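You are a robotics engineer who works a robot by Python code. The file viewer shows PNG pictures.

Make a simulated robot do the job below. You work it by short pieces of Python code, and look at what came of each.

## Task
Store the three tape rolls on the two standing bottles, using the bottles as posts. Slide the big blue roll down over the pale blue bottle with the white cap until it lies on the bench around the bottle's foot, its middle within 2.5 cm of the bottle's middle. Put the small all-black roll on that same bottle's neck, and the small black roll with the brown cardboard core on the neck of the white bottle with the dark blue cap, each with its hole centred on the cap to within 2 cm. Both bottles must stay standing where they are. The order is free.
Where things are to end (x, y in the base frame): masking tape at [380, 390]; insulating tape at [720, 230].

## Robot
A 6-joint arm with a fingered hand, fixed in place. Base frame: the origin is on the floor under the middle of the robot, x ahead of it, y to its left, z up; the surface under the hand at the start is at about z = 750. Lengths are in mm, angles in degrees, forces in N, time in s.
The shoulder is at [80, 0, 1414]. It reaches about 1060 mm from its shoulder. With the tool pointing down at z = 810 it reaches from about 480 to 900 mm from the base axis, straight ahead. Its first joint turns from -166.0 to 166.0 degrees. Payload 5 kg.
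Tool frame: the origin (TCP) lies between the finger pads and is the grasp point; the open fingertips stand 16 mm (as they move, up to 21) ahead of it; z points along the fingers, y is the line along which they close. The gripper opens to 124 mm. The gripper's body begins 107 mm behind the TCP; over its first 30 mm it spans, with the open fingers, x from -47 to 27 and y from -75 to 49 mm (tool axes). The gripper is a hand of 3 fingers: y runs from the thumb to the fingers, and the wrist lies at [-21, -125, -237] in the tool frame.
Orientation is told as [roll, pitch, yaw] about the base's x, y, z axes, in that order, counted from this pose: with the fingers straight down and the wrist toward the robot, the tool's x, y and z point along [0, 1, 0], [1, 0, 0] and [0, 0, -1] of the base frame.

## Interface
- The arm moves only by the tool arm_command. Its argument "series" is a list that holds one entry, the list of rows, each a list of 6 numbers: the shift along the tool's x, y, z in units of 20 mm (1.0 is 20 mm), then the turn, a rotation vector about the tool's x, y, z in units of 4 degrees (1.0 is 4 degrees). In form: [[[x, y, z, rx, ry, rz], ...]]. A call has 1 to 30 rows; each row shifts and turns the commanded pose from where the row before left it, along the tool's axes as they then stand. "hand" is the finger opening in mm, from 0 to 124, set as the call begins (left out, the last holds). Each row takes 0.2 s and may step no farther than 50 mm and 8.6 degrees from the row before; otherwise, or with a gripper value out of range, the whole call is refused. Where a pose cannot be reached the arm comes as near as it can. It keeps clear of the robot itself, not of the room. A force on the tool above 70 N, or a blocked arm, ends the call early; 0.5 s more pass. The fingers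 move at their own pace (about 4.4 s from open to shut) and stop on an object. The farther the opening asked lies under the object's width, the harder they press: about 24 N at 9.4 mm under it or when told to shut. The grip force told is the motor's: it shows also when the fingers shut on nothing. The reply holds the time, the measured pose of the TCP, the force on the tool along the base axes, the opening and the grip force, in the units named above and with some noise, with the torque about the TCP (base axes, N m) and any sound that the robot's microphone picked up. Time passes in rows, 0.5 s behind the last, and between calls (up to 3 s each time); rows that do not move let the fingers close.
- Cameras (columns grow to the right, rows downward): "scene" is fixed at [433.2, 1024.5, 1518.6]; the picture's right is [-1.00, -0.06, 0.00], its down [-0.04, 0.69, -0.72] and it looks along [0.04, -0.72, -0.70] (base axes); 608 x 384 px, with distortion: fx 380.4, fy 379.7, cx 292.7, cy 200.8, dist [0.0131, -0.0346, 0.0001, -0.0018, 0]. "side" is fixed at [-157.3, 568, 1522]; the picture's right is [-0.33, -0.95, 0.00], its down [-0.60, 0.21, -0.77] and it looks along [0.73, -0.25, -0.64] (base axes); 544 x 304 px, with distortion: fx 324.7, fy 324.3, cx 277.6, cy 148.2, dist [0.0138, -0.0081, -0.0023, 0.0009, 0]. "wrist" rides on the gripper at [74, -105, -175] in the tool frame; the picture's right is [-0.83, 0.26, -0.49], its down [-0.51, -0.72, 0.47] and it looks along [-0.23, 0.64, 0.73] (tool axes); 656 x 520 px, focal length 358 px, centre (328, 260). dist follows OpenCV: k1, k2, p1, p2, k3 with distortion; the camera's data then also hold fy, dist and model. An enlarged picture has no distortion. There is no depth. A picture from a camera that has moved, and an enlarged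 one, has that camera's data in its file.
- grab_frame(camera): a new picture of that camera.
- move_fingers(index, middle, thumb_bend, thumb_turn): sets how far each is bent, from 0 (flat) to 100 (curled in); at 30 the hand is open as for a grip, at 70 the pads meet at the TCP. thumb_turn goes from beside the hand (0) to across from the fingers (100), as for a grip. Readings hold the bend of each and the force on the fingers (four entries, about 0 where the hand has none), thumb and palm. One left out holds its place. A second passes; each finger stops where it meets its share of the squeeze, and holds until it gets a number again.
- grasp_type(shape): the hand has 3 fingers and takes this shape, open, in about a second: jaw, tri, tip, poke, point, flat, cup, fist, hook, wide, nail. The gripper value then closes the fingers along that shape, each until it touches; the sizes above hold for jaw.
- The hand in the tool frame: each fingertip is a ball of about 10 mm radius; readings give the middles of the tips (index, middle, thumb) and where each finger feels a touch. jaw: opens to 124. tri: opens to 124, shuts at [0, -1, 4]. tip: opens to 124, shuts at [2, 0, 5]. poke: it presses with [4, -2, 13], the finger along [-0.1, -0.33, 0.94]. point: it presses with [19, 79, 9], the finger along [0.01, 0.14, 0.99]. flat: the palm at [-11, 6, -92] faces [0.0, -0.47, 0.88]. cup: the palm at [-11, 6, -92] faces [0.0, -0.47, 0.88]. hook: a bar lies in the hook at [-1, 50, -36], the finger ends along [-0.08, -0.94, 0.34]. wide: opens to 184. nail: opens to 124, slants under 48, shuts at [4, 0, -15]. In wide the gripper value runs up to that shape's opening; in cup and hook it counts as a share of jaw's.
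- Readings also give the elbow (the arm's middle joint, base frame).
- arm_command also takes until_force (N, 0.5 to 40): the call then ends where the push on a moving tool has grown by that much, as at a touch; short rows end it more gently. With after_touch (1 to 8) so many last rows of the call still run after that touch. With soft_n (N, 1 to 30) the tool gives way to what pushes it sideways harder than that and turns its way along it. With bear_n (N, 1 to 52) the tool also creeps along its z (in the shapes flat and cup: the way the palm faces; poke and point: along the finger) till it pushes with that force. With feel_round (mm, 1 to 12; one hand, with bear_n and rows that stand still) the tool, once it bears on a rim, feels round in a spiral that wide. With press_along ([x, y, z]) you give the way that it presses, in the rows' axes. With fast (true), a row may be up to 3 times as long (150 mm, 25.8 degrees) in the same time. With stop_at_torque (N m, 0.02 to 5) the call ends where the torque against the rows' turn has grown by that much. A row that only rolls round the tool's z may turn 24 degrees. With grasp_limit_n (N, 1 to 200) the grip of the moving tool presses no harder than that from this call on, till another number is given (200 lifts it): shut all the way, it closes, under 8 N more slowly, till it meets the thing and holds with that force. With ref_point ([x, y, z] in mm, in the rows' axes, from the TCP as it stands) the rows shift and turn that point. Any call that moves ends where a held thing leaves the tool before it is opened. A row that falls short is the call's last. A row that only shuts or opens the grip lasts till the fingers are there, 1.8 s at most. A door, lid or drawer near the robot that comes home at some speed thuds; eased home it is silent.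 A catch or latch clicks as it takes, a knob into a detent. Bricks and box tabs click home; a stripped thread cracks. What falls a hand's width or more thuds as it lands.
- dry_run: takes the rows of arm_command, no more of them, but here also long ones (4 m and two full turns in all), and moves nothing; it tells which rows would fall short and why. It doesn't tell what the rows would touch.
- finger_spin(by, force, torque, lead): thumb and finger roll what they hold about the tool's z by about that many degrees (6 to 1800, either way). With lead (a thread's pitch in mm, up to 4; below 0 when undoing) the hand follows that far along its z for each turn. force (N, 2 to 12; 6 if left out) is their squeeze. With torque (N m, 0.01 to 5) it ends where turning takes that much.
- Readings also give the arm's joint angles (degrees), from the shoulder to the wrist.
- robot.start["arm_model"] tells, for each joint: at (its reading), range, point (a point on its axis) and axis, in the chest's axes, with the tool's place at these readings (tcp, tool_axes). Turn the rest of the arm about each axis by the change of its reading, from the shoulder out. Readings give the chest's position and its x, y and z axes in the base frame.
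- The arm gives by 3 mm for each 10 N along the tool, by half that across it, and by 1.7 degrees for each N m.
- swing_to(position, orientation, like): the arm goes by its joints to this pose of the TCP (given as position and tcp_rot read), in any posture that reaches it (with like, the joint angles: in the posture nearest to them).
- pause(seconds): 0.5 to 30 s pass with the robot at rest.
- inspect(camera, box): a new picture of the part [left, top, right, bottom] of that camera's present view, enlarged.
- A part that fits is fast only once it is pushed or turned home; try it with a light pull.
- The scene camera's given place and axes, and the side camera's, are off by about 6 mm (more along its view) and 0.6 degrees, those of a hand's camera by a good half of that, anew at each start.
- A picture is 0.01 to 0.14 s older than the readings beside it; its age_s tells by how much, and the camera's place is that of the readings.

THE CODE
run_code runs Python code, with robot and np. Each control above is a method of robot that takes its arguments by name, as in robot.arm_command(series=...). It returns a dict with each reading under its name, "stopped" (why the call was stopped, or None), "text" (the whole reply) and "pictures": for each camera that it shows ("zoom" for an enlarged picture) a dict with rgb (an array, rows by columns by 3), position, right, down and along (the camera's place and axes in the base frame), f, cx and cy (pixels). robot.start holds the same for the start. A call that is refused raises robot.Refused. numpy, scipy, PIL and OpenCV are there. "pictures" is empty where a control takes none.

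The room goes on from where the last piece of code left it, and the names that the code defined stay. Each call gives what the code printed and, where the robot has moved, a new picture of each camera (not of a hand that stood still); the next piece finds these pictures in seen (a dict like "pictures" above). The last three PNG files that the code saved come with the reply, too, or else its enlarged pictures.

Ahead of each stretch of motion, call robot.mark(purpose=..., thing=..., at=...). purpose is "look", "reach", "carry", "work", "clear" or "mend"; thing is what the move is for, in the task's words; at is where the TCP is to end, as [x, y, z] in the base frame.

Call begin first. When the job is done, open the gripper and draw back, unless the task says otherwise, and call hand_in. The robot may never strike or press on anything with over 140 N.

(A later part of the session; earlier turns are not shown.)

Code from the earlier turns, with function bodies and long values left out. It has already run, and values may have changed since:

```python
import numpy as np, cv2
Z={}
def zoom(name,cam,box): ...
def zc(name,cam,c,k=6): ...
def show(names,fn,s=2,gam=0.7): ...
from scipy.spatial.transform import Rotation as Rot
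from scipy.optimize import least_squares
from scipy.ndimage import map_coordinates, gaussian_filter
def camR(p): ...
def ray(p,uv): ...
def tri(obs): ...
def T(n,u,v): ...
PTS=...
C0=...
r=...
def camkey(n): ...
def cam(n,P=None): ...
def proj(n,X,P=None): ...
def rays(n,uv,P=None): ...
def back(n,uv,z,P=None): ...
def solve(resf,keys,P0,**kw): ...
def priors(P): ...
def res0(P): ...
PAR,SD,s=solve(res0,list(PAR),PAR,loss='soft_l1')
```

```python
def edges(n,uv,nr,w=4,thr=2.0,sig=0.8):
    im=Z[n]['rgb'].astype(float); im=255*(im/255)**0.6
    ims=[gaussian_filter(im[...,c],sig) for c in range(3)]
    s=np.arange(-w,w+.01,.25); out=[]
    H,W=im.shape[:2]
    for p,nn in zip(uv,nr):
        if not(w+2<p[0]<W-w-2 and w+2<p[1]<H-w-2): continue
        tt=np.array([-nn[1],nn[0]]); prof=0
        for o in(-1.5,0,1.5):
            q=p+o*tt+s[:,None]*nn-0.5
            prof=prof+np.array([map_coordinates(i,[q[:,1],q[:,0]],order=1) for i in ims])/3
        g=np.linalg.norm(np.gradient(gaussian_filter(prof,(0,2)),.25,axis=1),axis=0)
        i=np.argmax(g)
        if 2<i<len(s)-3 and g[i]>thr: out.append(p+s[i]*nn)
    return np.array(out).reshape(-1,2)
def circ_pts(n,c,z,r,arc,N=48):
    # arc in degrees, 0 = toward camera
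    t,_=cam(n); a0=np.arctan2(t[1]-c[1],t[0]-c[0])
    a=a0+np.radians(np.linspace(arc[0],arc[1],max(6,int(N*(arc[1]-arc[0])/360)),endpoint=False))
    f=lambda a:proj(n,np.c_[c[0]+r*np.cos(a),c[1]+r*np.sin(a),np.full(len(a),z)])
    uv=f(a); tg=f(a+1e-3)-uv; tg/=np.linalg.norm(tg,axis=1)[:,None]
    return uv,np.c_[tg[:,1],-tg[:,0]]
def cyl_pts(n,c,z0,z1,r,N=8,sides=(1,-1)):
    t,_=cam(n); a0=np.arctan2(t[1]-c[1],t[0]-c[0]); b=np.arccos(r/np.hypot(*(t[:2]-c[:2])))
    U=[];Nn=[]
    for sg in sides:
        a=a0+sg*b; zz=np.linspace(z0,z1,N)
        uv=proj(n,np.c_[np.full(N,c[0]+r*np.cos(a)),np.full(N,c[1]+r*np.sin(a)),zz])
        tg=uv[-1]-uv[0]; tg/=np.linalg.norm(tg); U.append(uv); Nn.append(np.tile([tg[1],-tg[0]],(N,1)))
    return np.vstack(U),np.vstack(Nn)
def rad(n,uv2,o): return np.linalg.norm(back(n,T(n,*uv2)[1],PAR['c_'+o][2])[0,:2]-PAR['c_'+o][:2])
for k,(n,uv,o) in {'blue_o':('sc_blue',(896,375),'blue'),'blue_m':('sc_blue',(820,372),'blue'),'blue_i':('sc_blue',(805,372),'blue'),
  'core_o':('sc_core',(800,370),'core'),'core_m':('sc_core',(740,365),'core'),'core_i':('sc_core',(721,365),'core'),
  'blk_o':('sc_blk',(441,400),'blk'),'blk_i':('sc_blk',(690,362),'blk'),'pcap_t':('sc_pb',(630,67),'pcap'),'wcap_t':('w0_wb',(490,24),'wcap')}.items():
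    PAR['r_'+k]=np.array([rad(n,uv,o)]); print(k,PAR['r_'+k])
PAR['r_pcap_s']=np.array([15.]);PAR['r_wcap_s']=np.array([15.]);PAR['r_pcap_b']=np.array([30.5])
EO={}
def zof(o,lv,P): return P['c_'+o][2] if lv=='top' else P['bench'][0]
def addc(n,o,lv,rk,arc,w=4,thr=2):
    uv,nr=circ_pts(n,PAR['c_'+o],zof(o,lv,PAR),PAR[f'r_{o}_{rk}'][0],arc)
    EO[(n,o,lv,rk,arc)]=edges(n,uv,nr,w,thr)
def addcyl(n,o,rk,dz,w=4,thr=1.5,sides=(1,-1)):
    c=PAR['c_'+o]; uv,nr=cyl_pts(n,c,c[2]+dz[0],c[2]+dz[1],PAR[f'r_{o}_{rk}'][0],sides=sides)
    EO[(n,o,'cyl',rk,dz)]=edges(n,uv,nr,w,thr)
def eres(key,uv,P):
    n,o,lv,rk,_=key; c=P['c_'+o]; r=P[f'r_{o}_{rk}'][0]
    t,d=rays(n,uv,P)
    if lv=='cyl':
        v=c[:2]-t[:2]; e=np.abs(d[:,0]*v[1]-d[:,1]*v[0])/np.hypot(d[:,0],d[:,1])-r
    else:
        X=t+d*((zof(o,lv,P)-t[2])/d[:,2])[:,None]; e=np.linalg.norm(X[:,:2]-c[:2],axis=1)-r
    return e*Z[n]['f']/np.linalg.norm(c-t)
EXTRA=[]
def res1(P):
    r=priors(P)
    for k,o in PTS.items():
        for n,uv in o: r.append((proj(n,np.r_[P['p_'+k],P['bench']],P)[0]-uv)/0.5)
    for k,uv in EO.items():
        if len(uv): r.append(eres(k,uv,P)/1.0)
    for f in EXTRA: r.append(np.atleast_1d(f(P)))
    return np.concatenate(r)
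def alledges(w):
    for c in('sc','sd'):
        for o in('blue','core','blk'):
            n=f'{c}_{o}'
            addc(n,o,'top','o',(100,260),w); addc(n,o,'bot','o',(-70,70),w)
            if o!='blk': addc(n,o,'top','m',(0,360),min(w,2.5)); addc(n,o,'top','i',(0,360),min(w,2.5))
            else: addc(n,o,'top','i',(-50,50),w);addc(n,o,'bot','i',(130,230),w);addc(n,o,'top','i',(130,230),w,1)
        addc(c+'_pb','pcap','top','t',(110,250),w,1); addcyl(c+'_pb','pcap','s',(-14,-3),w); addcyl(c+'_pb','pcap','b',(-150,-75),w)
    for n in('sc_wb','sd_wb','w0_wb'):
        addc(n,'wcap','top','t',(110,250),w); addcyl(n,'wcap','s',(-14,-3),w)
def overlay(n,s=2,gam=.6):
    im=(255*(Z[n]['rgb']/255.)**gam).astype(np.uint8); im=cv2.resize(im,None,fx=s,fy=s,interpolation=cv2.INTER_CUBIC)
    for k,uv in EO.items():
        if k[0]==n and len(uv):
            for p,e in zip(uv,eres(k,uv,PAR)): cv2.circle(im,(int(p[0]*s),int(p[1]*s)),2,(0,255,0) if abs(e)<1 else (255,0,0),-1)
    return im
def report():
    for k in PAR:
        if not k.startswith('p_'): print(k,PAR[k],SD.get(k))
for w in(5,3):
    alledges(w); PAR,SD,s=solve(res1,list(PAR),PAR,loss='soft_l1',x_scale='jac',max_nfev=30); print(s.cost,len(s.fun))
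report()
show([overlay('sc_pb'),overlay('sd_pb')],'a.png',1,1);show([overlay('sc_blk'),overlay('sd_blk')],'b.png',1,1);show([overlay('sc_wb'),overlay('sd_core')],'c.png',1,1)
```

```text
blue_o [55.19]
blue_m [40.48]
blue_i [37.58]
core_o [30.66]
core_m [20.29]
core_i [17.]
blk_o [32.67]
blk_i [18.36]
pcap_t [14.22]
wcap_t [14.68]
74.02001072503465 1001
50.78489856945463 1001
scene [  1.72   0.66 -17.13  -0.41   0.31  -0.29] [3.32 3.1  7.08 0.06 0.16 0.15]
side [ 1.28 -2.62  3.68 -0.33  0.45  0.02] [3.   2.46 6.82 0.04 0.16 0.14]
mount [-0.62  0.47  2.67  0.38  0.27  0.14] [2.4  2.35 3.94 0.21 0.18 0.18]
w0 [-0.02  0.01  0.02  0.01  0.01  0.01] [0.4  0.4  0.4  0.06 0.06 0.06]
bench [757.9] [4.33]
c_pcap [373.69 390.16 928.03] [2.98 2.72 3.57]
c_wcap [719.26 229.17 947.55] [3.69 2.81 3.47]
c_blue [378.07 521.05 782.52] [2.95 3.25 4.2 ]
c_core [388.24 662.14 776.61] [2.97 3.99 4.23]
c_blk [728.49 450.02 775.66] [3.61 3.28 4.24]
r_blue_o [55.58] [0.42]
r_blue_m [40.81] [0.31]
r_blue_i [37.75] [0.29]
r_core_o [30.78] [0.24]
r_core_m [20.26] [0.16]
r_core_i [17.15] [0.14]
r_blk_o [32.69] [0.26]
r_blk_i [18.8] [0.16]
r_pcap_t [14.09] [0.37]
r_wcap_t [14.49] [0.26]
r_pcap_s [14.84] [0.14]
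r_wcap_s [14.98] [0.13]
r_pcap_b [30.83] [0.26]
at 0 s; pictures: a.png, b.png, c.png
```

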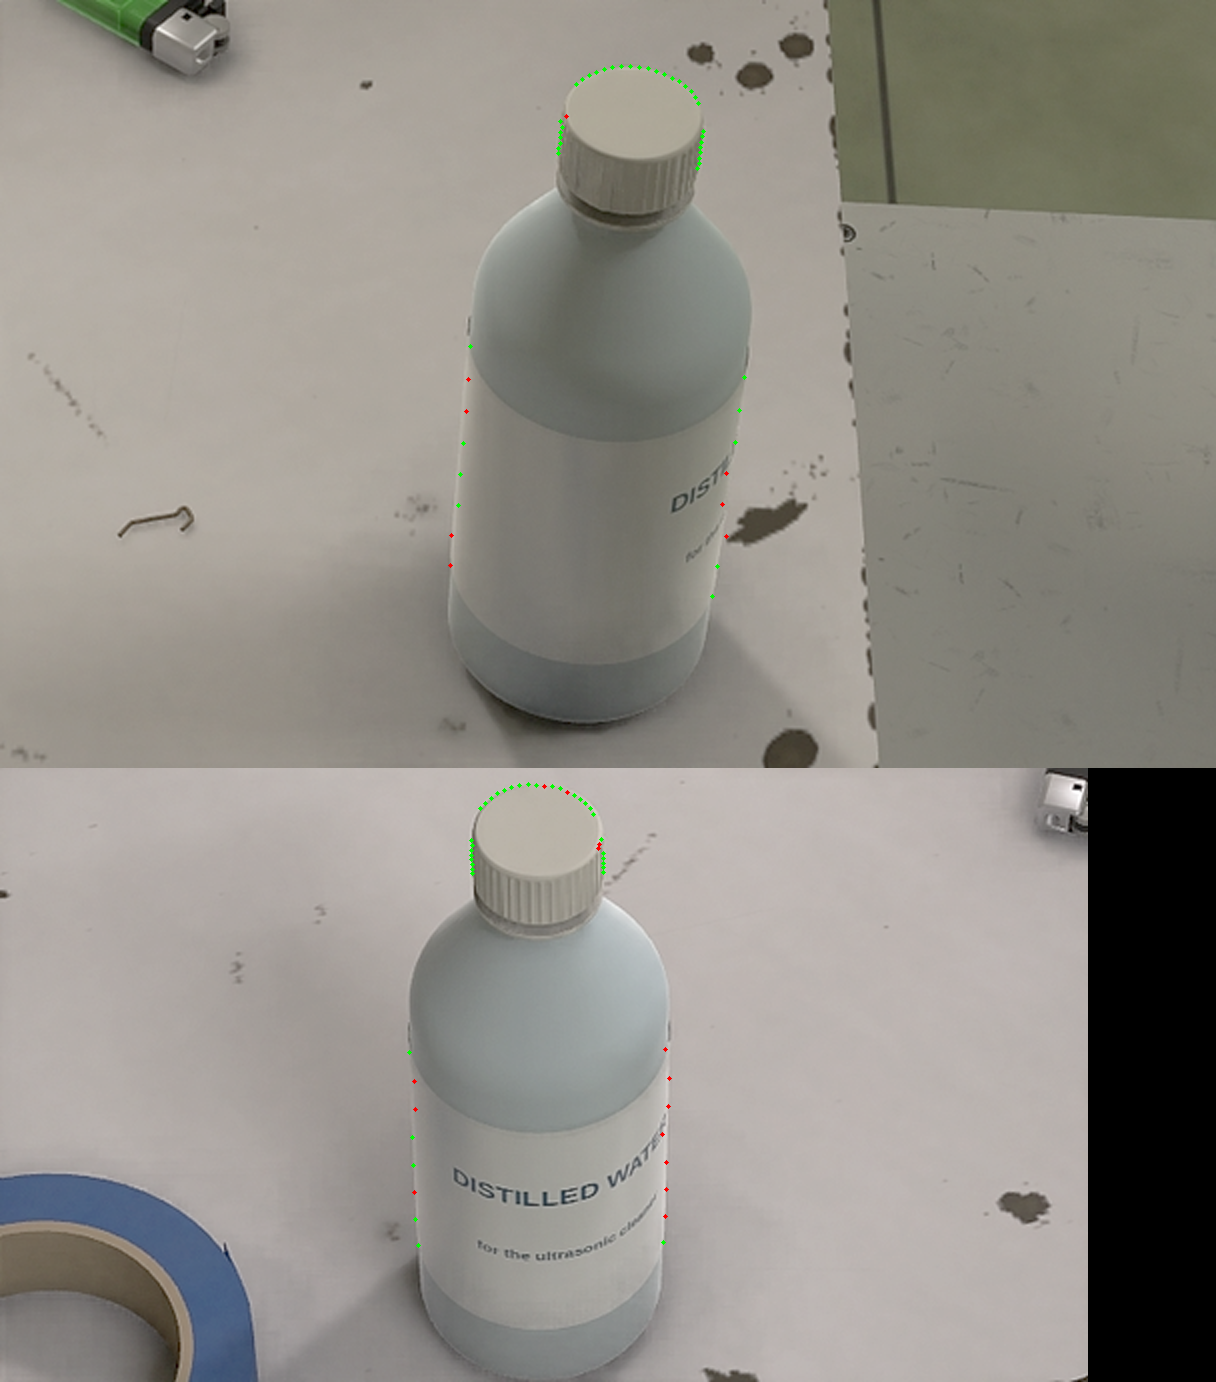

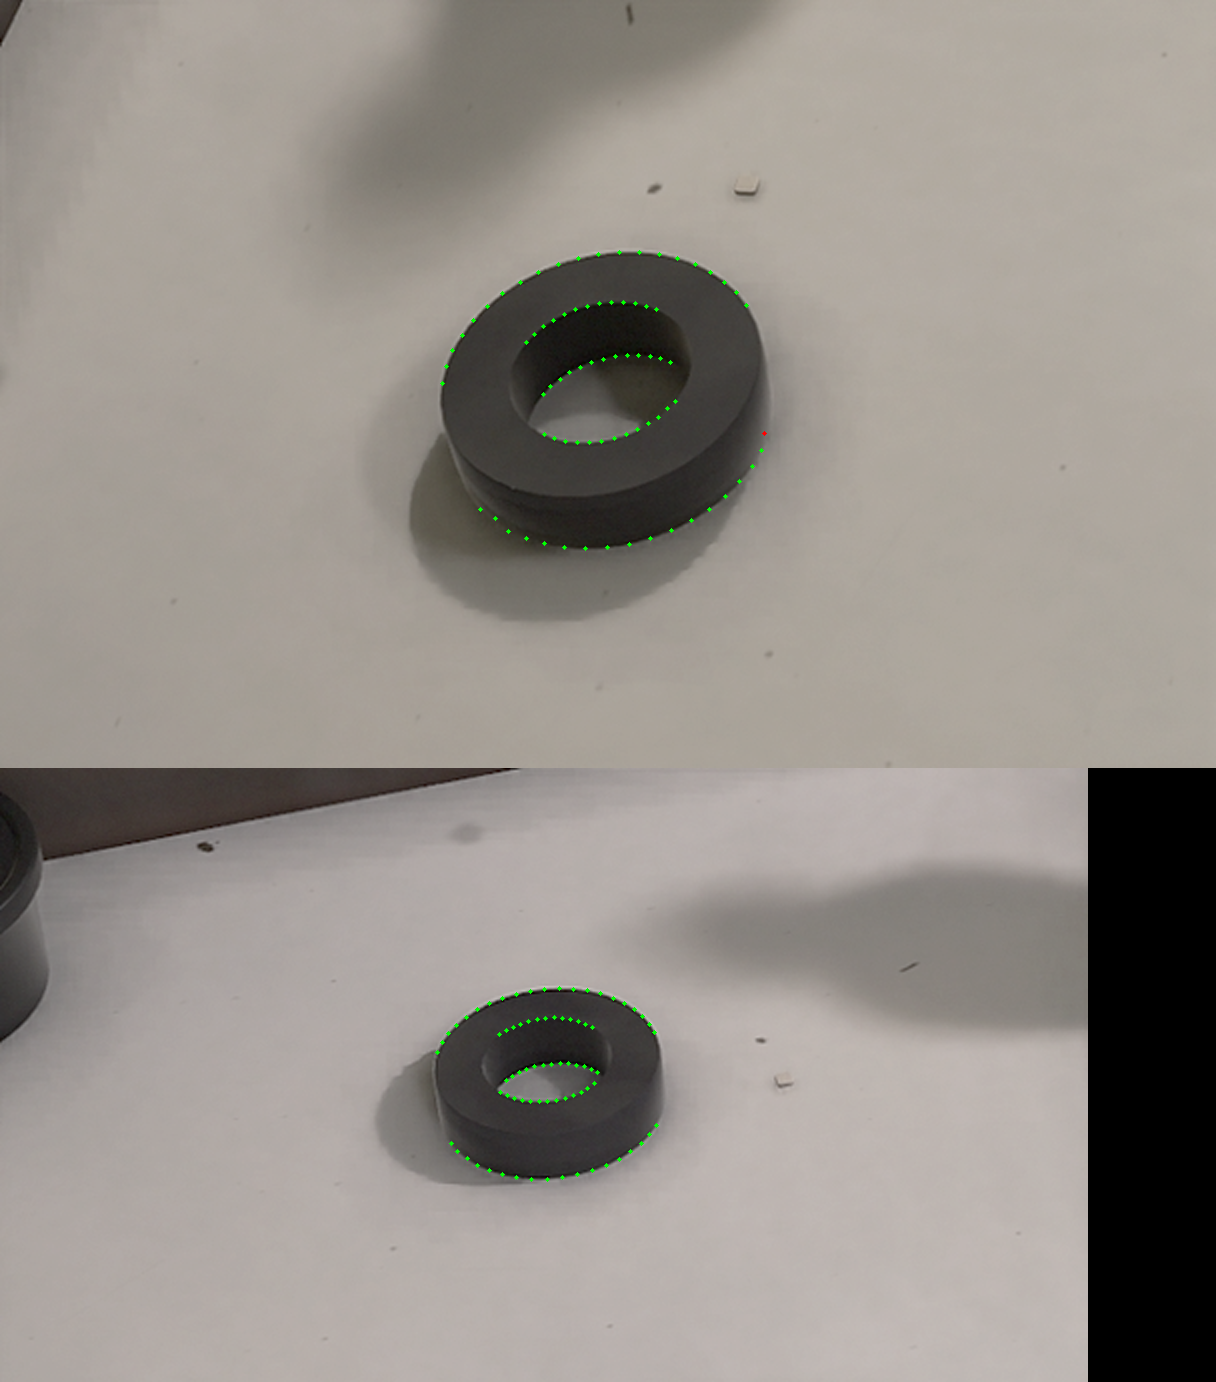

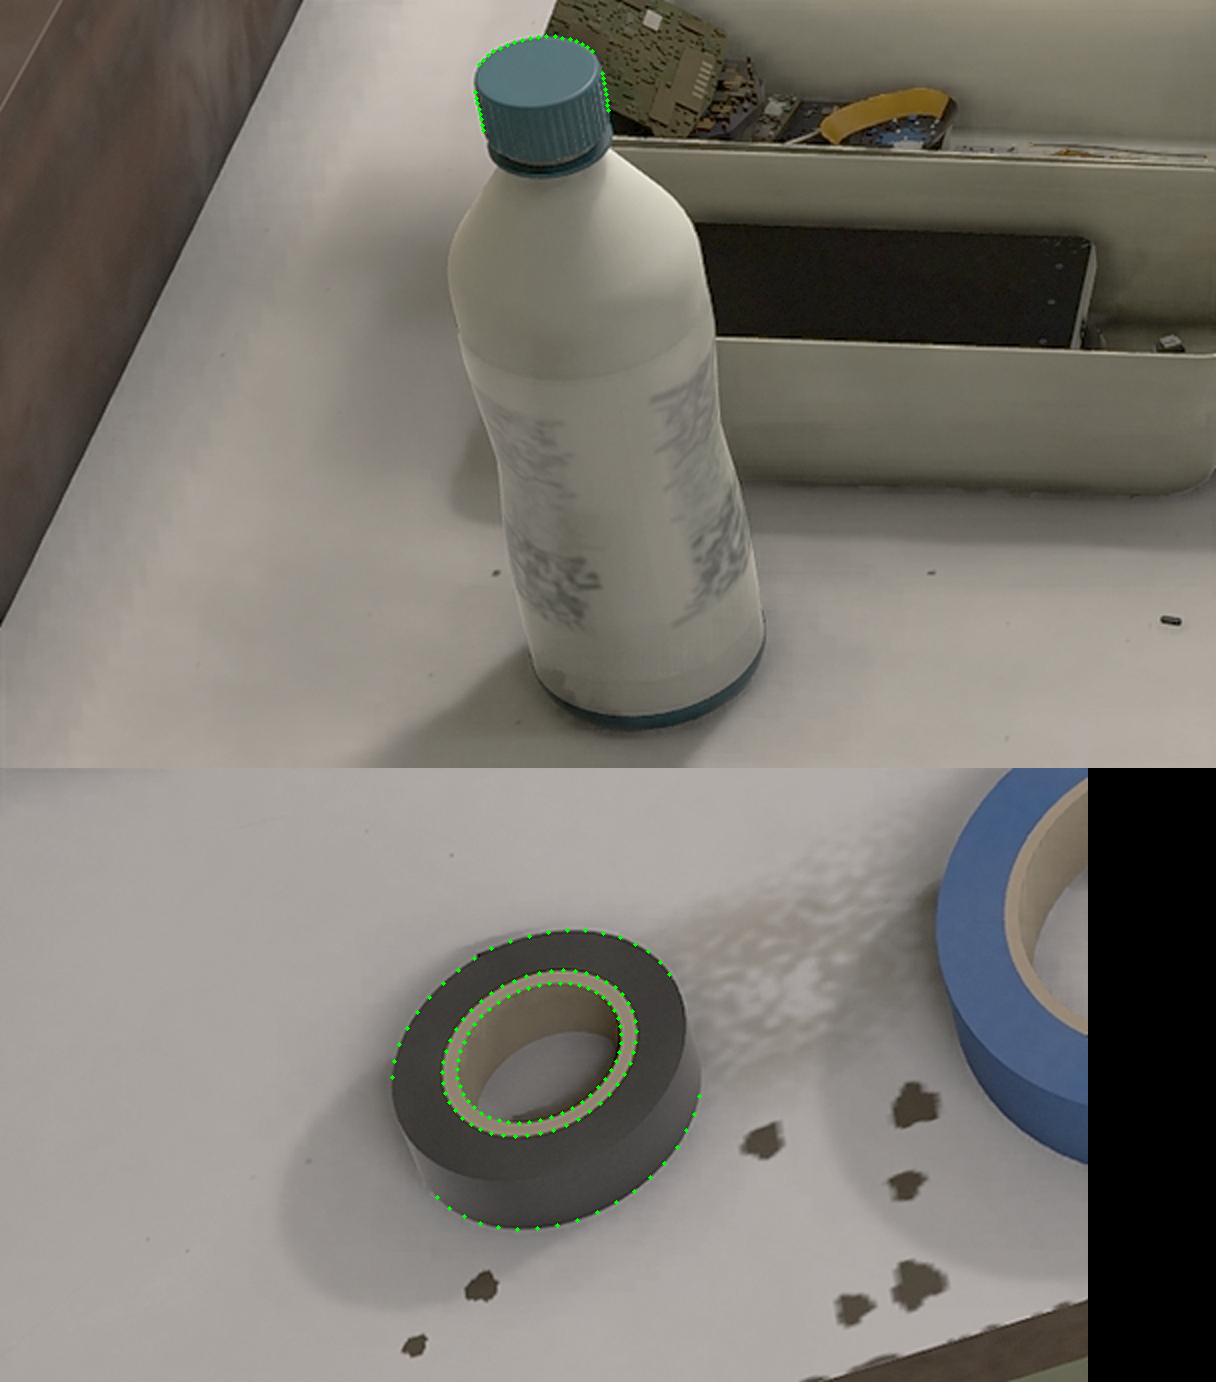

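```python
zc('sc_hand','scene',(255,42),4.5); zc('sd_hand','side',(385,50),3)
def tool_R(rpy): return Rot.from_euler('xyz',rpy,degrees=True).as_matrix()@np.array([[0,1,0],[1,0,0],[0,0,-1.]])
def rpy_of(R): return Rot.from_matrix(R@np.array([[0,1,0],[1,0,0],[0,0,-1.]])).as_euler('xyz',degrees=True)
p0=np.array(robot.start['position']);R0=tool_R(robot.start['tcp_rot'])
ims=[]
for n in('sc_hand','sd_hand'):
    im=overlay(n)
    for q in robot.start['fingertips']+[[0,0,0],[-11,6,-92],[74,-105,-175],[-21,-125,-237]]:
        u=proj(n,p0+R0@np.array(q))[0]*2; cv2.circle(im,(int(u[0]),int(u[1])),4,(255,0,0),-1)
    ims.append(im)
show(ims,'a.png',1,1)
```

```text
Traceback (most recent call last):
  File "code8", line 2, in <module>
    zc('sc_hand','scene',(255,42),4.5); zc('sd_hand','side',(385,50),3)
    ~~^^^^^^^^^^^^^^^^^^^^^^^^^^^^^^^^
  File "code2", line 5, in zc
    r=robot.inspect(camera=cam,box=[c[0]-w,c[1]-h,c[0]+w,c[1]+h])
Refused: -0.6666666666666643 is not a number from 0 to 384
at 0 s; pictures: none, as the robot has not moved
```

```python
def zc(name,cam,c,k=6):
    W,H={'scene':(608,384),'side':(544,304),'wrist':(656,520)}[cam]
    w,h=W/k/2,H/k/2
    c=[float(np.clip(c[0],w+.01,W-w-.01)),float(np.clip(c[1],h+.01,H-h-.01))]
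    r=robot.inspect(camera=cam,box=[c[0]-w,c[1]-h,c[0]+w,c[1]+h])
    p=r['pictures']['zoom']; Z[name]=p
    return p
zc('sc_hand','scene',(255,42),4.5); zc('sd_hand','side',(385,50),3)
def tool_R(rpy): return Rot.from_euler('xyz',rpy,degrees=True).as_matrix()@np.array([[0,1,0],[1,0,0],[0,0,-1.]])
def rpy_of(R): return Rot.from_matrix(R@np.array([[0,1,0],[1,0,0],[0,0,-1.]])).as_euler('xyz',degrees=True)
p0=np.array(robot.start['position']);R0=tool_R(robot.start['tcp_rot'])
ims=[]
for n in('sc_hand','sd_hand'):
    im=overlay(n)
    for q in robot.start['fingertips']+[[0,0,0],[-11,6,-92],[74,-105,-175],[-21,-125,-237]]:
        u=proj(n,p0+R0@np.array(q))[0]*2; cv2.circle(im,(int(u[0]),int(u[1])),4,(255,0,0),-1)
    ims.append(im)
show(ims,'a.png',1,1)
```

```text
at 0 s; pictures: a.png
```

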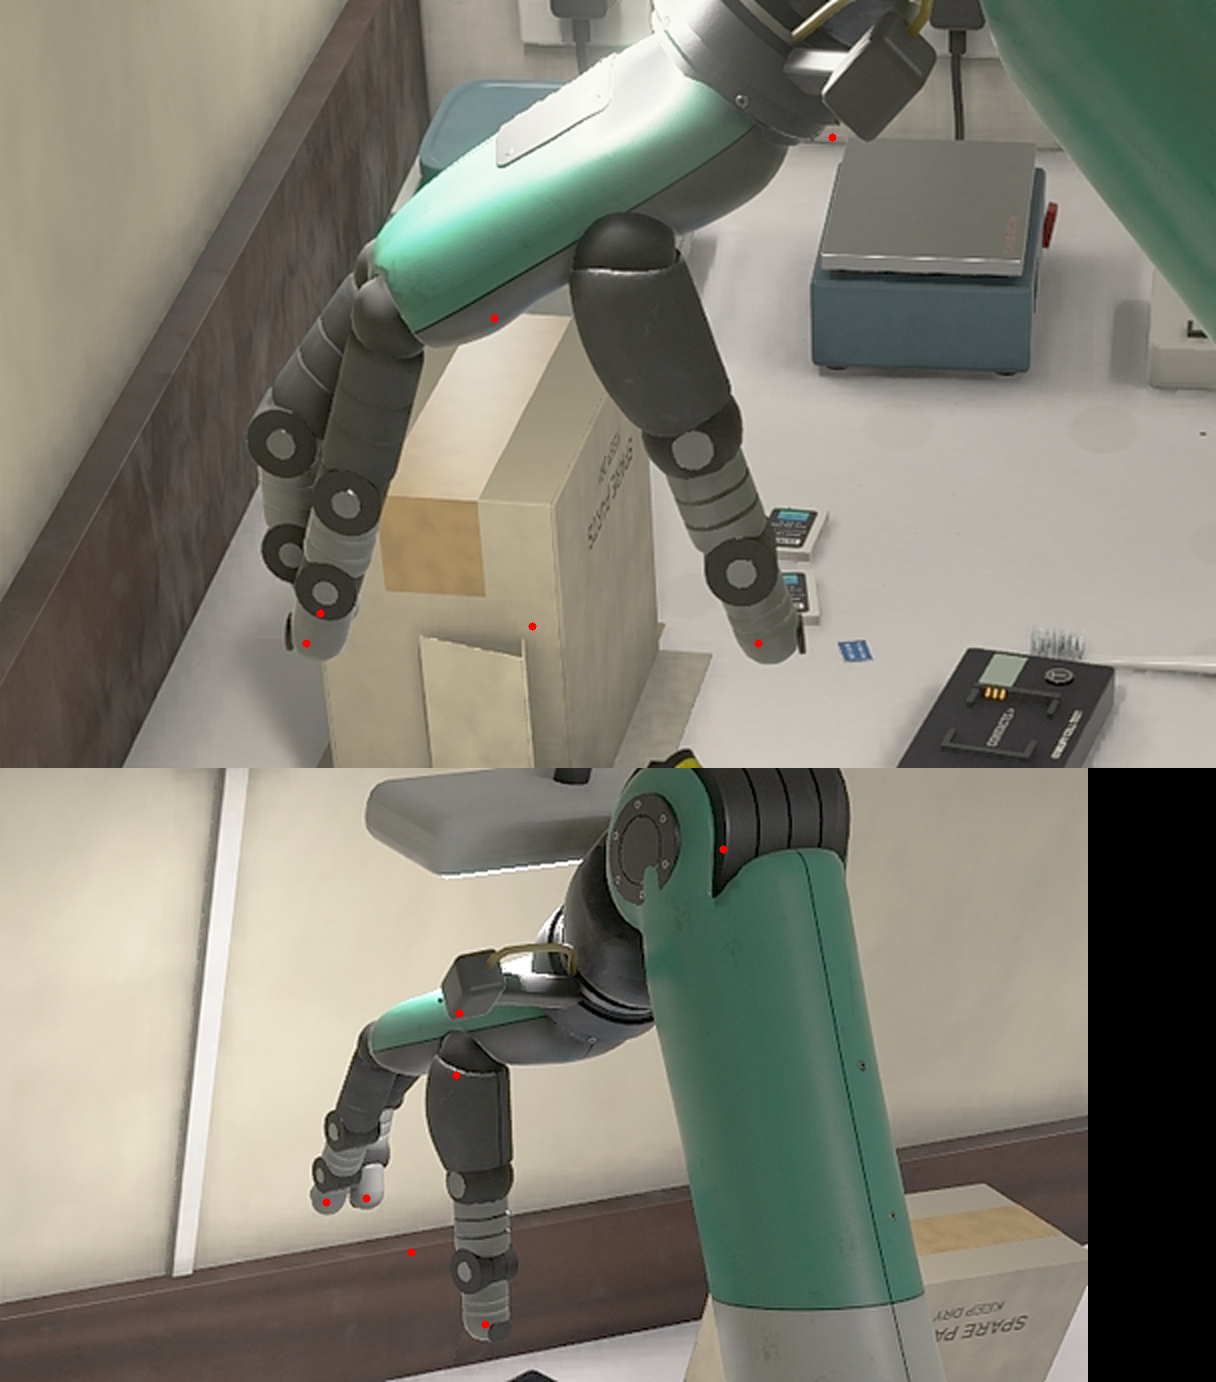

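```python
AM=robot.start['arm_model']; CH=np.array([0,0,1413.5])
AX=np.array(AM['axis'],float);PT=np.array(AM['point'],float);Q0=np.array(AM['at']);RG=np.array(AM['range'])
JI=[0,1,3,4,5,6]
def fk(q):
    R=np.eye(3);t=np.zeros(3);pts={}
    for i in JI:
        pts[i]=R@PT[i]+t+CH
        Ri=Rot.from_rotvec(AX[i]/np.linalg.norm(AX[i])*np.radians(q[i]-Q0[i])).as_matrix()
        t=t+R@(PT[i]-Ri@PT[i]);R=R@Ri
    return R@np.array(AM['tcp'])+t+CH,R@np.array(AM['tool_axes']).T,pts
def ik(p,R,q0):
    def f(x):
        q=np.zeros(7);q[JI]=x;a,b,_=fk(q)
        return np.r_[a-p,300*Rot.from_matrix(b@R.T).as_rotvec()]
    s=least_squares(f,np.clip(np.array(q0)[JI],RG[JI,0]+.01,RG[JI,1]-.01),bounds=(RG[JI,0],RG[JI,1]))
    q=np.zeros(7);q[JI]=s.x;return q,np.linalg.norm(s.fun)
for roll in(40,45):
  for yaw in(-20,0,15,30,45,60):
    R=tool_R([-roll,0,yaw]);out=[]
    for p in([381,531,770],[381,531,965],[378,400,965],[378,400,770]):
        q,e=ik(np.array(p,float),R,[-55,10,0,80,0,-70,0]);pts=fk(q)[2]
        print(roll,yaw,p,q.round(0),round(e,1),'elbow',pts[3].round(0),'wrist',pts[5].round(0))
print(tool_R([-40,0,0]))
for nm,p in(('blk',[730,450,765]),('pcap',[378,390,960]),('pcap',[378,390,905]),('core',[392,662,765]),('wcap',[721,229,990]),('wcap',[721,229,925])):
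  for yaw in(0,20,40,60):
    q,e=ik(np.array(p,float),tool_R([0,0,yaw]),[-40,10,0,80,0,-70,0]);pts=fk(q)[2]
    print(nm,yaw,p,q.round(0),round(e,1),'elbow',pts[3].round(0),'wrist',pts[5].round(0))
```

```text
1094.] wrist [307. 571. 966.]
40 0 [381, 531, 770] [-75.  51.   0.  12. -45. -88.  73.] 26.8 elbow [ 170.  338. 1186.] wrist [249. 637. 984.]
40 0 [381, 531, 965] [ -75.   45.    0.   53.  -52. -115.   45.] 1.7 elbow [ 162.  310. 1148.] wrist [ 257.  668. 1160.]
40 0 [378, 400, 965] [ -72.   22.    0.   89.  -58. -115.   30.] 35.9 elbow [ 141.  185. 1045.] wrist [ 253.  523. 1143.]
40 0 [378, 400, 770] [ -72.   24.    0.   59.  -49. -103.   55.] 0.0 elbow [ 142.  193. 1050.] wrist [253. 536. 966.]
40 15 [381, 531, 770] [-77.  49.   0.  14. -51. -83.  65.] 0.0 elbow [ 156.  330. 1170.] wrist [225. 630. 966.]
40 15 [381, 531, 965] [ -77.   37.    0.   68.  -55. -109.   31.] 0.0 elbow [ 143.  274. 1106.] wrist [ 225.  630. 1161.]
40 15 [378, 400, 965] [ -74.   19.    0.   97.  -58. -113.   19.] 0.0 elbow [ 127.  165. 1034.] wrist [ 222.  499. 1161.]
40 15 [378, 400, 770] [-74.  16.   0.  70. -52. -96.  44.] 0.0 elbow [ 122.  148. 1026.] wrist [222. 499. 966.]
40 30 [381, 531, 770] [-78.  31.   0.  48. -53. -82.  44.] 0.0 elbow [ 131.  242. 1078.] wrist [205. 587. 966.]
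40 30 [381, 531, 965] [ -78.   30.    0.   80.  -54. -101.   19.] 0.0 elbow [ 130.  235. 1073.] wrist [ 205.  587. 1161.]
40 30 [378, 400, 965] [ -75.   13.    0.  106.  -54. -104.   10.] 0.0 elbow [ 114.  126. 1018.] wrist [ 202.  456. 1161.]
40 30 [378, 400, 770] [-75.   9.   0.  80. -52. -86.  33.] 0.0 elbow [ 107.  101. 1010.] wrist [202. 456. 966.]
40 45 [381, 531, 770] [-78.  22.   0.  63. -52. -73.  30.] 0.0 elbow [ 120.  185. 1042.] wrist [196. 539. 966.]
40 45 [381, 531, 965] [-78.  23.   0.  91. -49. -92.   7.] 0.0 elbow [ 122.  195. 1047.] wrist [ 196.  539. 1161.]
40 45 [378, 400, 965] [-74.   7.   0. 114. -48. -95.  -0.] 0.0 elbow [ 103.   84. 1006.] wrist [ 193.  408. 1161.]
40 45 [378, 400, 770] [-74.   2.   0.  89. -50. -75.  22.] 0.0 elbow [  95.   53. 1000.] wrist [193. 408. 966.]
40 60 [381, 531, 770] [-76.  14.   0.  73. -48. -63.  16.] 0.0 elbow [ 113.  136. 1021.] wrist [201. 491. 966.]
40 60 [381, 531, 965] [-76.  17.   0. 100. -42. -84.  -6.] 0.0 elbow [ 118.  155. 1029.] wrist [ 201.  491. 1161.]
40 60 [378, 400, 965] [-72.   1.   0. 121. -39. -85. -12.] 0.0 elbow [ 94.  43. 999.] wrist [ 198.  360. 1161.]
40 60 [378, 400, 770] [-72.  -4.   0.  95. -45. -62.   9.] 0.0 elbow [ 83.   9. 997.] wrist [198. 360. 966.]
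45 -20 [381, 531, 770] [-72.  53.   0.  12. -37. -98.  81.] 72.7 elbow [ 191.  339. 1198.] wrist [ 289.  640. 1006.]
45 -20 [381, 531, 965] [ -72.   65.    0.   12.  -40. -115.   71.] 10.3 elbow [ 203.  374. 1276.] wrist [ 311.  706. 1154.]
45 -20 [378, 400, 965] [ -67.   35.    0.   61.  -55. -115.   47.] 106.6 elbow [ 185.  248. 1096.] wrist [ 330.  589. 1093.]
45 -20 [378, 400, 770] [ -68.   42.    0.   26.  -40. -107.   75.] 0.0 elbow [ 193.  285. 1131.] wrist [313. 586. 953.]
45 0 [381, 531, 770] [-75.  51.   0.  12. -46. -90.  70.] 41.8 elbow [ 167.  338. 1185.] wrist [245. 638. 983.]
45 0 [381, 531, 965] [ -76.   49.    0.   44.  -53. -115.   46.] 1.3 elbow [ 164.  327. 1169.] wrist [ 257.  685. 1147.]
45 0 [378, 400, 965] [ -72.   24.    0.   85.  -61. -115.   28.] 41.4 elbow [ 143.  194. 1050.] wrist [ 254.  538. 1129.]
45 0 [378, 400, 770] [ -73.   27.    0.   51.  -50. -104.   55.] 0.0 elbow [ 148.  216. 1063.] wrist [253. 553. 953.]
45 15 [381, 531, 770] [-78.  50.   0.  12. -53. -84.  64.] 14.3 elbow [ 153.  334. 1175.] wrist [218. 630. 963.]
45 15 [381, 531, 965] [ -78.   39.    0.   62.  -57. -109.   31.] 0.0 elbow [ 142.  286. 1117.] wrist [ 221.  646. 1148.]
45 15 [378, 400, 965] [ -75.   20.    0.   93.  -61. -113.   18.] 0.0 elbow [ 127.  174. 1038.] wrist [ 218.  515. 1148.]
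45 15 [378, 400, 770] [-75.  19.   0.  65. -54. -97.  44.] 0.0 elbow [ 125.  166. 1034.] wrist [218. 515. 953.]
45 30 [381, 531, 770] [-79.  35.   0.  38. -56. -82.  46.] 0.0 elbow [ 132.  266. 1097.] wrist [196. 601. 953.]
45 30 [381, 531, 965] [ -79.   31.    0.   76.  -57. -101.   18.] 0.0 elbow [ 127.  244. 1079.] wrist [ 196.  601. 1148.]
45 30 [378, 400, 965] [ -76.   14.    0.  103.  -58. -104.    9.] 0.0 elbow [ 112.  132. 1020.] wrist [ 193.  470. 1148.]
45 30 [378, 400, 770] [-76.  11.   0.  76. -56. -88.  34.] 0.0 elbow [ 108.  115. 1014.] wrist [193. 470. 953.]
45 45 [381, 531, 770] [-79.  24.   0.  57. -57. -75.  32.] 0.0 elbow [ 118.  200. 1050.] wrist [185. 551. 953.]
45 45 [381, 531, 965] [-79.  24.   0.  88. -54. -92.   6.] 0.0 elbow [ 118.  200. 1050.] wrist [ 185.  551. 1148.]
45 45 [378, 400, 965] [-76.   7.   0. 112. -53. -94.  -1.] 0.0 elbow [ 101.   87. 1007.] wrist [ 182.  420. 1148.]
45 45 [378, 400, 770] [-76.   4.   0.  85. -55. -76.  23.] 0.0 elbow [  95.   63. 1002.] wrist [182. 420. 953.]
45 60 [381, 531, 770] [-78.  15.   0.  70. -54. -64.  18.] 0.0 elbow [ 111.  144. 1024.] wrist [186. 499. 953.]
45 60 [381, 531, 965] [-78.  17.   0.  98. -47. -83.  -6.] 0.0 elbow [ 113.  157. 1029.] wrist [ 186.  499. 1148.]
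45 60 [378, 400, 965] [-74.   1.   0. 119. -44. -84. -12.] 0.0 elbow [ 92.  42. 999.] wrist [ 183.  368. 1148.]
45 60 [378, 400, 770] [-74.  -3.   0.  93. -51. -63.  12.] 0.0 elbow [ 84.  14. 997.] wrist [183. 368. 953.]
[[ 0.    1.    0.  ]
 [ 0.77  0.   -0.64]
 [-0.64  0.   -0.77]]
blk 0 [730, 450, 765] [-39.  53.   0.  12. -36. -40.  62.] 5.2 elbow [ 356.  225. 1197.] wrist [ 601.  425. 1004.]
blk 20 [730, 450, 765] [-36.  46.   0.  25. -16. -37.  25.] 0.0 elbow [ 346.  191. 1156.] wrist [ 620.  387. 1003.]
blk 40 [730, 450, 765] [-32.  49.   0.  19.   9. -32. -14.] 0.0 elbow [ 369.  180. 1174.] wrist [ 648.  353. 1003.]
blk 60 [730, 450, 765] [-29.  53.   0.  12.  32. -35. -52.] 14.5 elbow [ 393.  172. 1199.] wrist [ 670.  325. 1007.]
pcap 0 [378, 390, 960] [ -65.    7.    0.  120.  -35. -106.   49.] 0.0 elbow [ 118.   82. 1007.] wrist [ 253.  369. 1198.]
pcap 20 [378, 390, 960] [-60.   3.   0. 125. -23. -98.  31.] 0.0 elbow [ 112.   55. 1002.] wrist [ 268.  327. 1198.]
pcap 40 [378, 390, 960] [-54.   2.   0. 127.  -8. -92.  11.] 0.0 elbow [ 111.   41. 1000.] wrist [ 296.  293. 1198.]
pcap 60 [378, 390, 960] [-47.   3.   0. 126.   8. -92. -10.] 0.0 elbow [ 120.   42. 1001.] wrist [ 334.  271. 1198.]
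pcap 0 [378, 390, 905] [-65.   4.   0. 115. -33. -99.  54.] 0.0 elbow [ 108.   59. 1002.] wrist [ 253.  369. 1143.]
pcap 20 [378, 390, 905] [-60.  -0.   0. 119. -23. -89.  34.] 0.0 elbow [ 98.  32. 998.] wrist [ 268.  327. 1143.]
pcap 40 [378, 390, 905] [-54.  -2.   0. 121.  -8. -83.  12.] 0.0 elbow [ 94.  19. 997.] wrist [ 296.  293. 1143.]
pcap 60 [378, 390, 905] [-47.  -1.   0. 120.   8. -83. -12.] 0.0 elbow [101.  23. 998.] wrist [ 334.  271. 1143.]
core 0 [392, 662, 765] [-74.  48.   0.  22. -40. -64.  90.] 0.0 elbow [ 174.  322. 1166.] wrist [ 267.  641. 1002.]
core 20 [392, 662, 765] [-71.  36.   0.  45. -33. -60.  63.] 0.0 elbow [ 168.  261. 1101.] wrist [ 282.  599. 1003.]
core 40 [392, 662, 765] [-68.  31.   0.  53. -21. -52.  36.] 0.0 elbow [ 174.  230. 1079.] wrist [ 310.  565. 1003.]
core 60 [392, 662, 765] [-64.  30.   0.  55.  -3. -48.   5.] 0.0 elbow [ 187.  218. 1075.] wrist [ 348.  543. 1003.]
wcap 0 [721, 229, 990] [-22.  27.   0.  95. -13. -88.  18.] 0.0 elbow [ 289.   84. 1063.] wrist [ 596.  208. 1228.]
wcap 20 [721, 229, 990] [-17.  27.   0.  95.   2. -86.  -2.] 0.0 elbow [ 295.   67. 1063.] wrist [ 611.  166. 1228.]
wcap 40 [721, 229, 990] [-13.  29.   0.  92.  16. -87. -23.] 0.0 elbow [ 312.   55. 1072.] wrist [ 639.  132. 1228.]
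wcap 60 [721, 229, 990] [-10.  34.   0.  84.  27. -92. -42.] 0.0 elbow [ 339.   48. 1090.] wrist [ 677.  110. 1228.]
wcap 0 [721, 229, 925] [-22.  24.   0.  90. -13. -79.  20.] 0.0 elbow [ 269.   76. 1050.] wrist [ 596.  208. 1163.]
wcap 20 [721, 229, 925] [-17.  24.   0.  90.   2. -77.  -2.] 0.0 elbow [ 274.   61. 1050.] wrist [ 611.  166. 1163.]
wcap 40 [721, 229, 925] [-13.  26.   0.  86.  16. -79. -25.] 0.0 elbow [ 293.   50. 1059.] wrist [ 639.  132. 1163.]
wcap 60 [721, 229, 925] [-10.  31.   0.  79.  27. -84. -46.] 0.0 elbow [ 323.   45. 1078.] wrist [ 677.  110. 1163.]
at 0 s; pictures: none, as the robot has not moved
```

```python
from scipy.spatial.transform import Slerp
from scipy.special import comb
CMD={'p':np.array([620.2,9.4,1035.0]),'R':tool_R([0,0,0])}
LOG=[(robot.start,CMD['p'].copy(),CMD['R'].copy())]
def bez(C,t):
    C=np.array(C,float);n=len(C)-1
    return sum(comb(n,i)*((1-t)**(n-i)*t**i)[:,None]*C[i] for i in range(n+1))
def rounded(W,rad):
    W=[np.array(w,float) for w in W]; out=[W[0][None]]
    rad=np.broadcast_to(rad,len(W)-2) if len(W)>2 else []
    for i in range(1,len(W)-1):
        a,b=W[i-1]-W[i],W[i+1]-W[i]; la,lb=np.linalg.norm(a),np.linalg.norm(b)
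        ra=min(rad[i-1],la*(1 if i==1 else .5)); rb=min(rad[i-1],lb*(1 if i==len(W)-2 else .5))
        out.append(bez([W[i]+a/la*ra,W[i],W[i]+b/lb*rb],np.linspace(0,1,40)))
    out.append(W[-1][None]); return np.vstack(out)
def plan(W,R1=None,n=20,rad=60,rot=(0,1),ramp=0.3):
    C=rounded([CMD['p']]+list(W),rad); L=np.r_[0,np.cumsum(np.linalg.norm(np.diff(C,axis=0),axis=1)+1e-9)]
    t=(np.arange(n)+.5)/n; v=np.sin(np.pi/2*np.clip(np.minimum(t,1-t)/ramp,0,1)); s=np.cumsum(v)/v.sum()
    P=np.c_[[np.interp(s*L[-1],L,C[:,i]) for i in range(3)]].T
    R1=CMD['R'] if R1 is None else R1
    a=np.clip((s-rot[0])/(rot[1]-rot[0]),0,1); a=0.5*a+0.5*(3*a*a-2*a**3)
    Rs=Slerp([0,1],Rot.from_matrix([CMD['R'],R1]))(a).as_matrix()
    return list(zip(P,Rs))
def rows_of(path):
    p,R=CMD['p'],CMD['R'];rows=[]
    for p1,R1 in path:
        rows.append([float(x) for x in np.r_[R.T@(p1-p)/20,np.degrees(Rot.from_matrix(R.T@R1).as_rotvec())/4]]);p,R=p1,R1
    return rows
def seg(a,b,r,n=6): return [np.r_[np.array(a)+(np.array(b)-np.array(a))*t,r] for t in np.linspace(0,1,n)]
def hand_spheres(op=124):
    y=op/2+10; z=4+6*np.sin(np.pi*op/124)
    S=seg([9,y,z],[6,max(y,58)-2,-45],11)+seg([6,max(y,58)-2,-45],[4,45,-85],13)+seg([-16,y,z+1],[-20,max(y,58)+6,-45],11)+seg([-20,max(y,58)+6,-45],[-24,48,-88],13)
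    S+=seg([0,-y,z-1],[5,-50,-50],12)+seg([5,-50,-50],[12,-25,-105],19)
    for x in(-28,-10,8): S+=seg([x,35,-98],[x,-65,-150],19,8)
    S+=seg([-21,-70,-165],[-21,-125,-237],42)+seg([30,-100,-190],[78,-115,-188],24)
    return np.array(S)
def clear(path,op=124,q=None,verbose=True,skip=()):
    q=np.array(LOG[-1][0]['joint angles']) if q is None else q; S=hand_spheres(op); b=PAR['bench'][0]; out=[]
    for p,R in path:
        q,e=ik(p,R,q); pts=fk(q)[2]
        X=np.vstack([np.c_[S[:,:3]@R.T+p,S[:,3]],seg(pts[3],pts[5],55,10)]); d=[]
        for o in('pcap','wcap'):
            c=PAR['c_'+o]; rr=np.linalg.norm(X[:,:2]-c[:2],axis=1)
            d.append(min((np.hypot(np.maximum(rr-r,0),np.maximum(X[:,2]-z,0))-X[:,3]).min() for r,z in((15,c[2]),(24,c[2]-30),(32,c[2]-42))))
        out.append([*p,*d,(X[:,2]-X[:,3]).min()-b,e,*q[JI]])
    out=np.array(out)
    if verbose: print(out.round(0))
    rows=np.array(rows_of(path)); print('max step',np.linalg.norm(rows[:,:3],axis=1).max()*20,np.linalg.norm(rows[:,3:],axis=1).max()*4,'min clear pale/white/bench',out[:,3:6].min(0),'ik',out[:,6].max())
def tell(r):
    print({k:v for k,v in r.items() if k not in('pictures','text','chest position','chest axes','elbow','shape')})
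def go(path,**kw):
    r=robot.arm_command(series=[rows_of(path)],**kw)
    if r['stopped']: CMD['p']=np.array(r['position'],float);CMD['R']=tool_R(r['tcp_rot']); print(r['text'])
    else: CMD['p'],CMD['R']=path[-1][0].copy(),path[-1][1].copy()
    LOG.append((r,CMD['p'].copy(),CMD['R'].copy())); tell(r); print('cmd',CMD['p'],rpy_of(CMD['R'])); return r
RB=tool_R([-40,0,45]); UB=np.array([-np.sin(np.radians(45)),np.cos(np.radians(45)),0])
pre=np.array([381,521,830.])+12*UB
path=plan([[470,500,1035],pre+[0,0,70],pre],RB,n=22,rad=[200,60],rot=(0,.85))
clear(path)
print(robot.dry_run(series=[rows_of(path)])['text'])
```

```text
[[ 619.   14. 1035.  357.  199.  209.    0.    1.   14.  124.    1. -102.   -1.]
 [ 614.   28. 1035.  353.  187.  207.    0.   -1.   14.  125.   -1. -102.   -0.]
 [ 608.   50. 1035.  346.  167.  205.    0.   -5.   13.  126.   -3. -102.    1.]
 [ 599.   80. 1035.  335.  144.  203.    0.   -9.   12.  127.   -6. -102.    1.]
 [ 588.  115. 1035.  306.  121.  202.    0.  -15.   11.  128.  -10. -101.    2.]
 [ 576.  154. 1035.  272.  104.  201.    0.  -22.   11.  128.  -15. -101.    3.]
 [ 564.  193. 1035.  238.  101.  201.    0.  -29.   11.  128.  -19. -101.    3.]
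 [ 552.  233. 1035.  205.  110.  203.    0.  -35.   12.  126.  -24. -100.    3.]
 [ 539.  273. 1035.  174.  128.  205.    0.  -41.   13.  124.  -28. -100.    2.]
 [ 527.  313. 1035.  146.  157.  209.    0.  -47.   15.  120.  -32.  -99.    2.]
 [ 514.  353. 1034.  122.  192.  214.    0.  -53.   17.  117.  -36.  -98.    1.]
 [ 500.  392. 1031.  101.  230.  220.    0.  -57.   18.  112.  -39.  -97.    1.]
 [ 485.  430. 1025.   86.  270.  226.    0.  -62.   20.  107.  -41.  -96.    1.]
 [ 467.  466. 1014.   76.  306.  232.    0.  -66.   22.  102.  -43.  -94.    1.]
 [ 446.  497.  996.   67.  339.  221.    0.  -70.   23.   97.  -45.  -92.    3.]
 [ 421.  515.  968.   57.  363.  191.    0.  -73.   23.   92.  -47.  -90.    6.]
 [ 399.  522.  935.   56.  380.  158.    0.  -76.   21.   89.  -49.  -88.    9.]
 [ 383.  526.  903.   51.  392.  125.    0.  -78.   20.   85.  -49.  -87.   13.]
 [ 375.  529.  873.   55.  398.   95.    0.  -78.   20.   81.  -50.  -84.   17.]
 [ 373.  529.  850.   57.  401.   72.    0.  -79.   20.   78.  -50.  -82.   20.]
 [ 373.  529.  835.   57.  401.   57.    0.  -79.   20.   75.  -50.  -81.   22.]
 [ 373.  529.  830.   57.  401.   52.    0.  -79.   20.   75.  -51.  -80.   22.]]
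max step 41.73292312624668 5.073645419451148 min clear pale/white/bench [ 50.63 101.34  52.26] ik 2.6582665960713326e-11
every row is in reach
fingertips at the last pose, as now bent (base frame): [[420.0, 583.0, 822.0], [435.0, 570.0, 837.0], [323.0, 478.0, 829.0]]
at 0 s; pictures: scene, wrist, side
```

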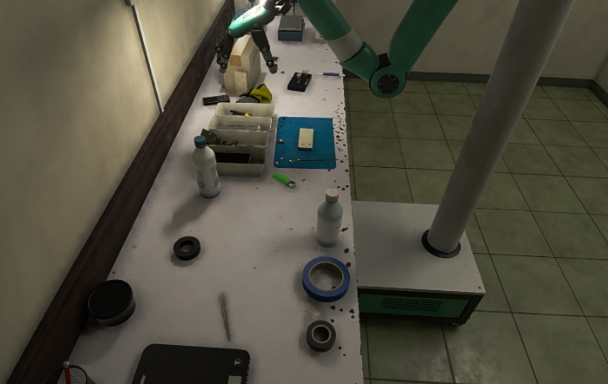

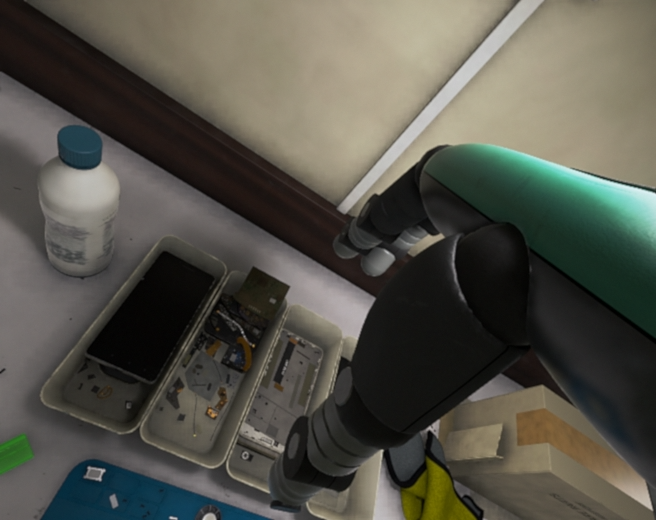

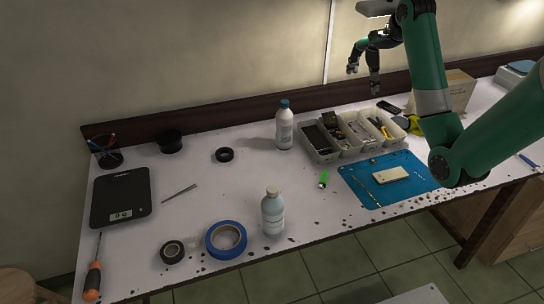

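```python
zc('w0_a','wrist',(80,420),3.3); zc('w0_b','wrist',(200,450),3.3); zc('w0_tips','wrist',(370,250),5)
Z['w0_full']=dict(robot.start['pictures']['wrist'])
robot.mark(purpose='reach',thing='big blue roll (masking tape)',at=[373,529,770])
r=go(path)
```

```text
{'stopped': None, 'clock': 4.9, 'position': [371.1, 530.0, 830.8], 'tcp_rot': [-40.2, -0.1, 45.0], 'ft_force': [-0.1, -0.3, -0.4], 'ft_torque': [-0.01, 0.06, 0.0], 'opening': 123.4, 'grip_force': 0.0, 'bend': [30.0, 30.0, 30.0, 97.0], 'finger forces': [0.0, 0.0, 0.0, 0.0, 0.1, 0.1], 'fingertips': [[9.0, 71.5, 3.9], [-15.7, 71.7, 5.4], [0.5, -72.1, 2.7]], 'joint angles': [-78.8, 20.0, 0.0, 74.4, -50.8, -80.4, 22.3], "joints allow a turn about the tool's z of": [50.0, -120.0]}
cmd [372.51 529.49 830.  ] [-40.   0.  45.]
at 5 s; pictures: scene, wrist, side, 024_zoom.png, 025_zoom.png, 026_zoom.png
```

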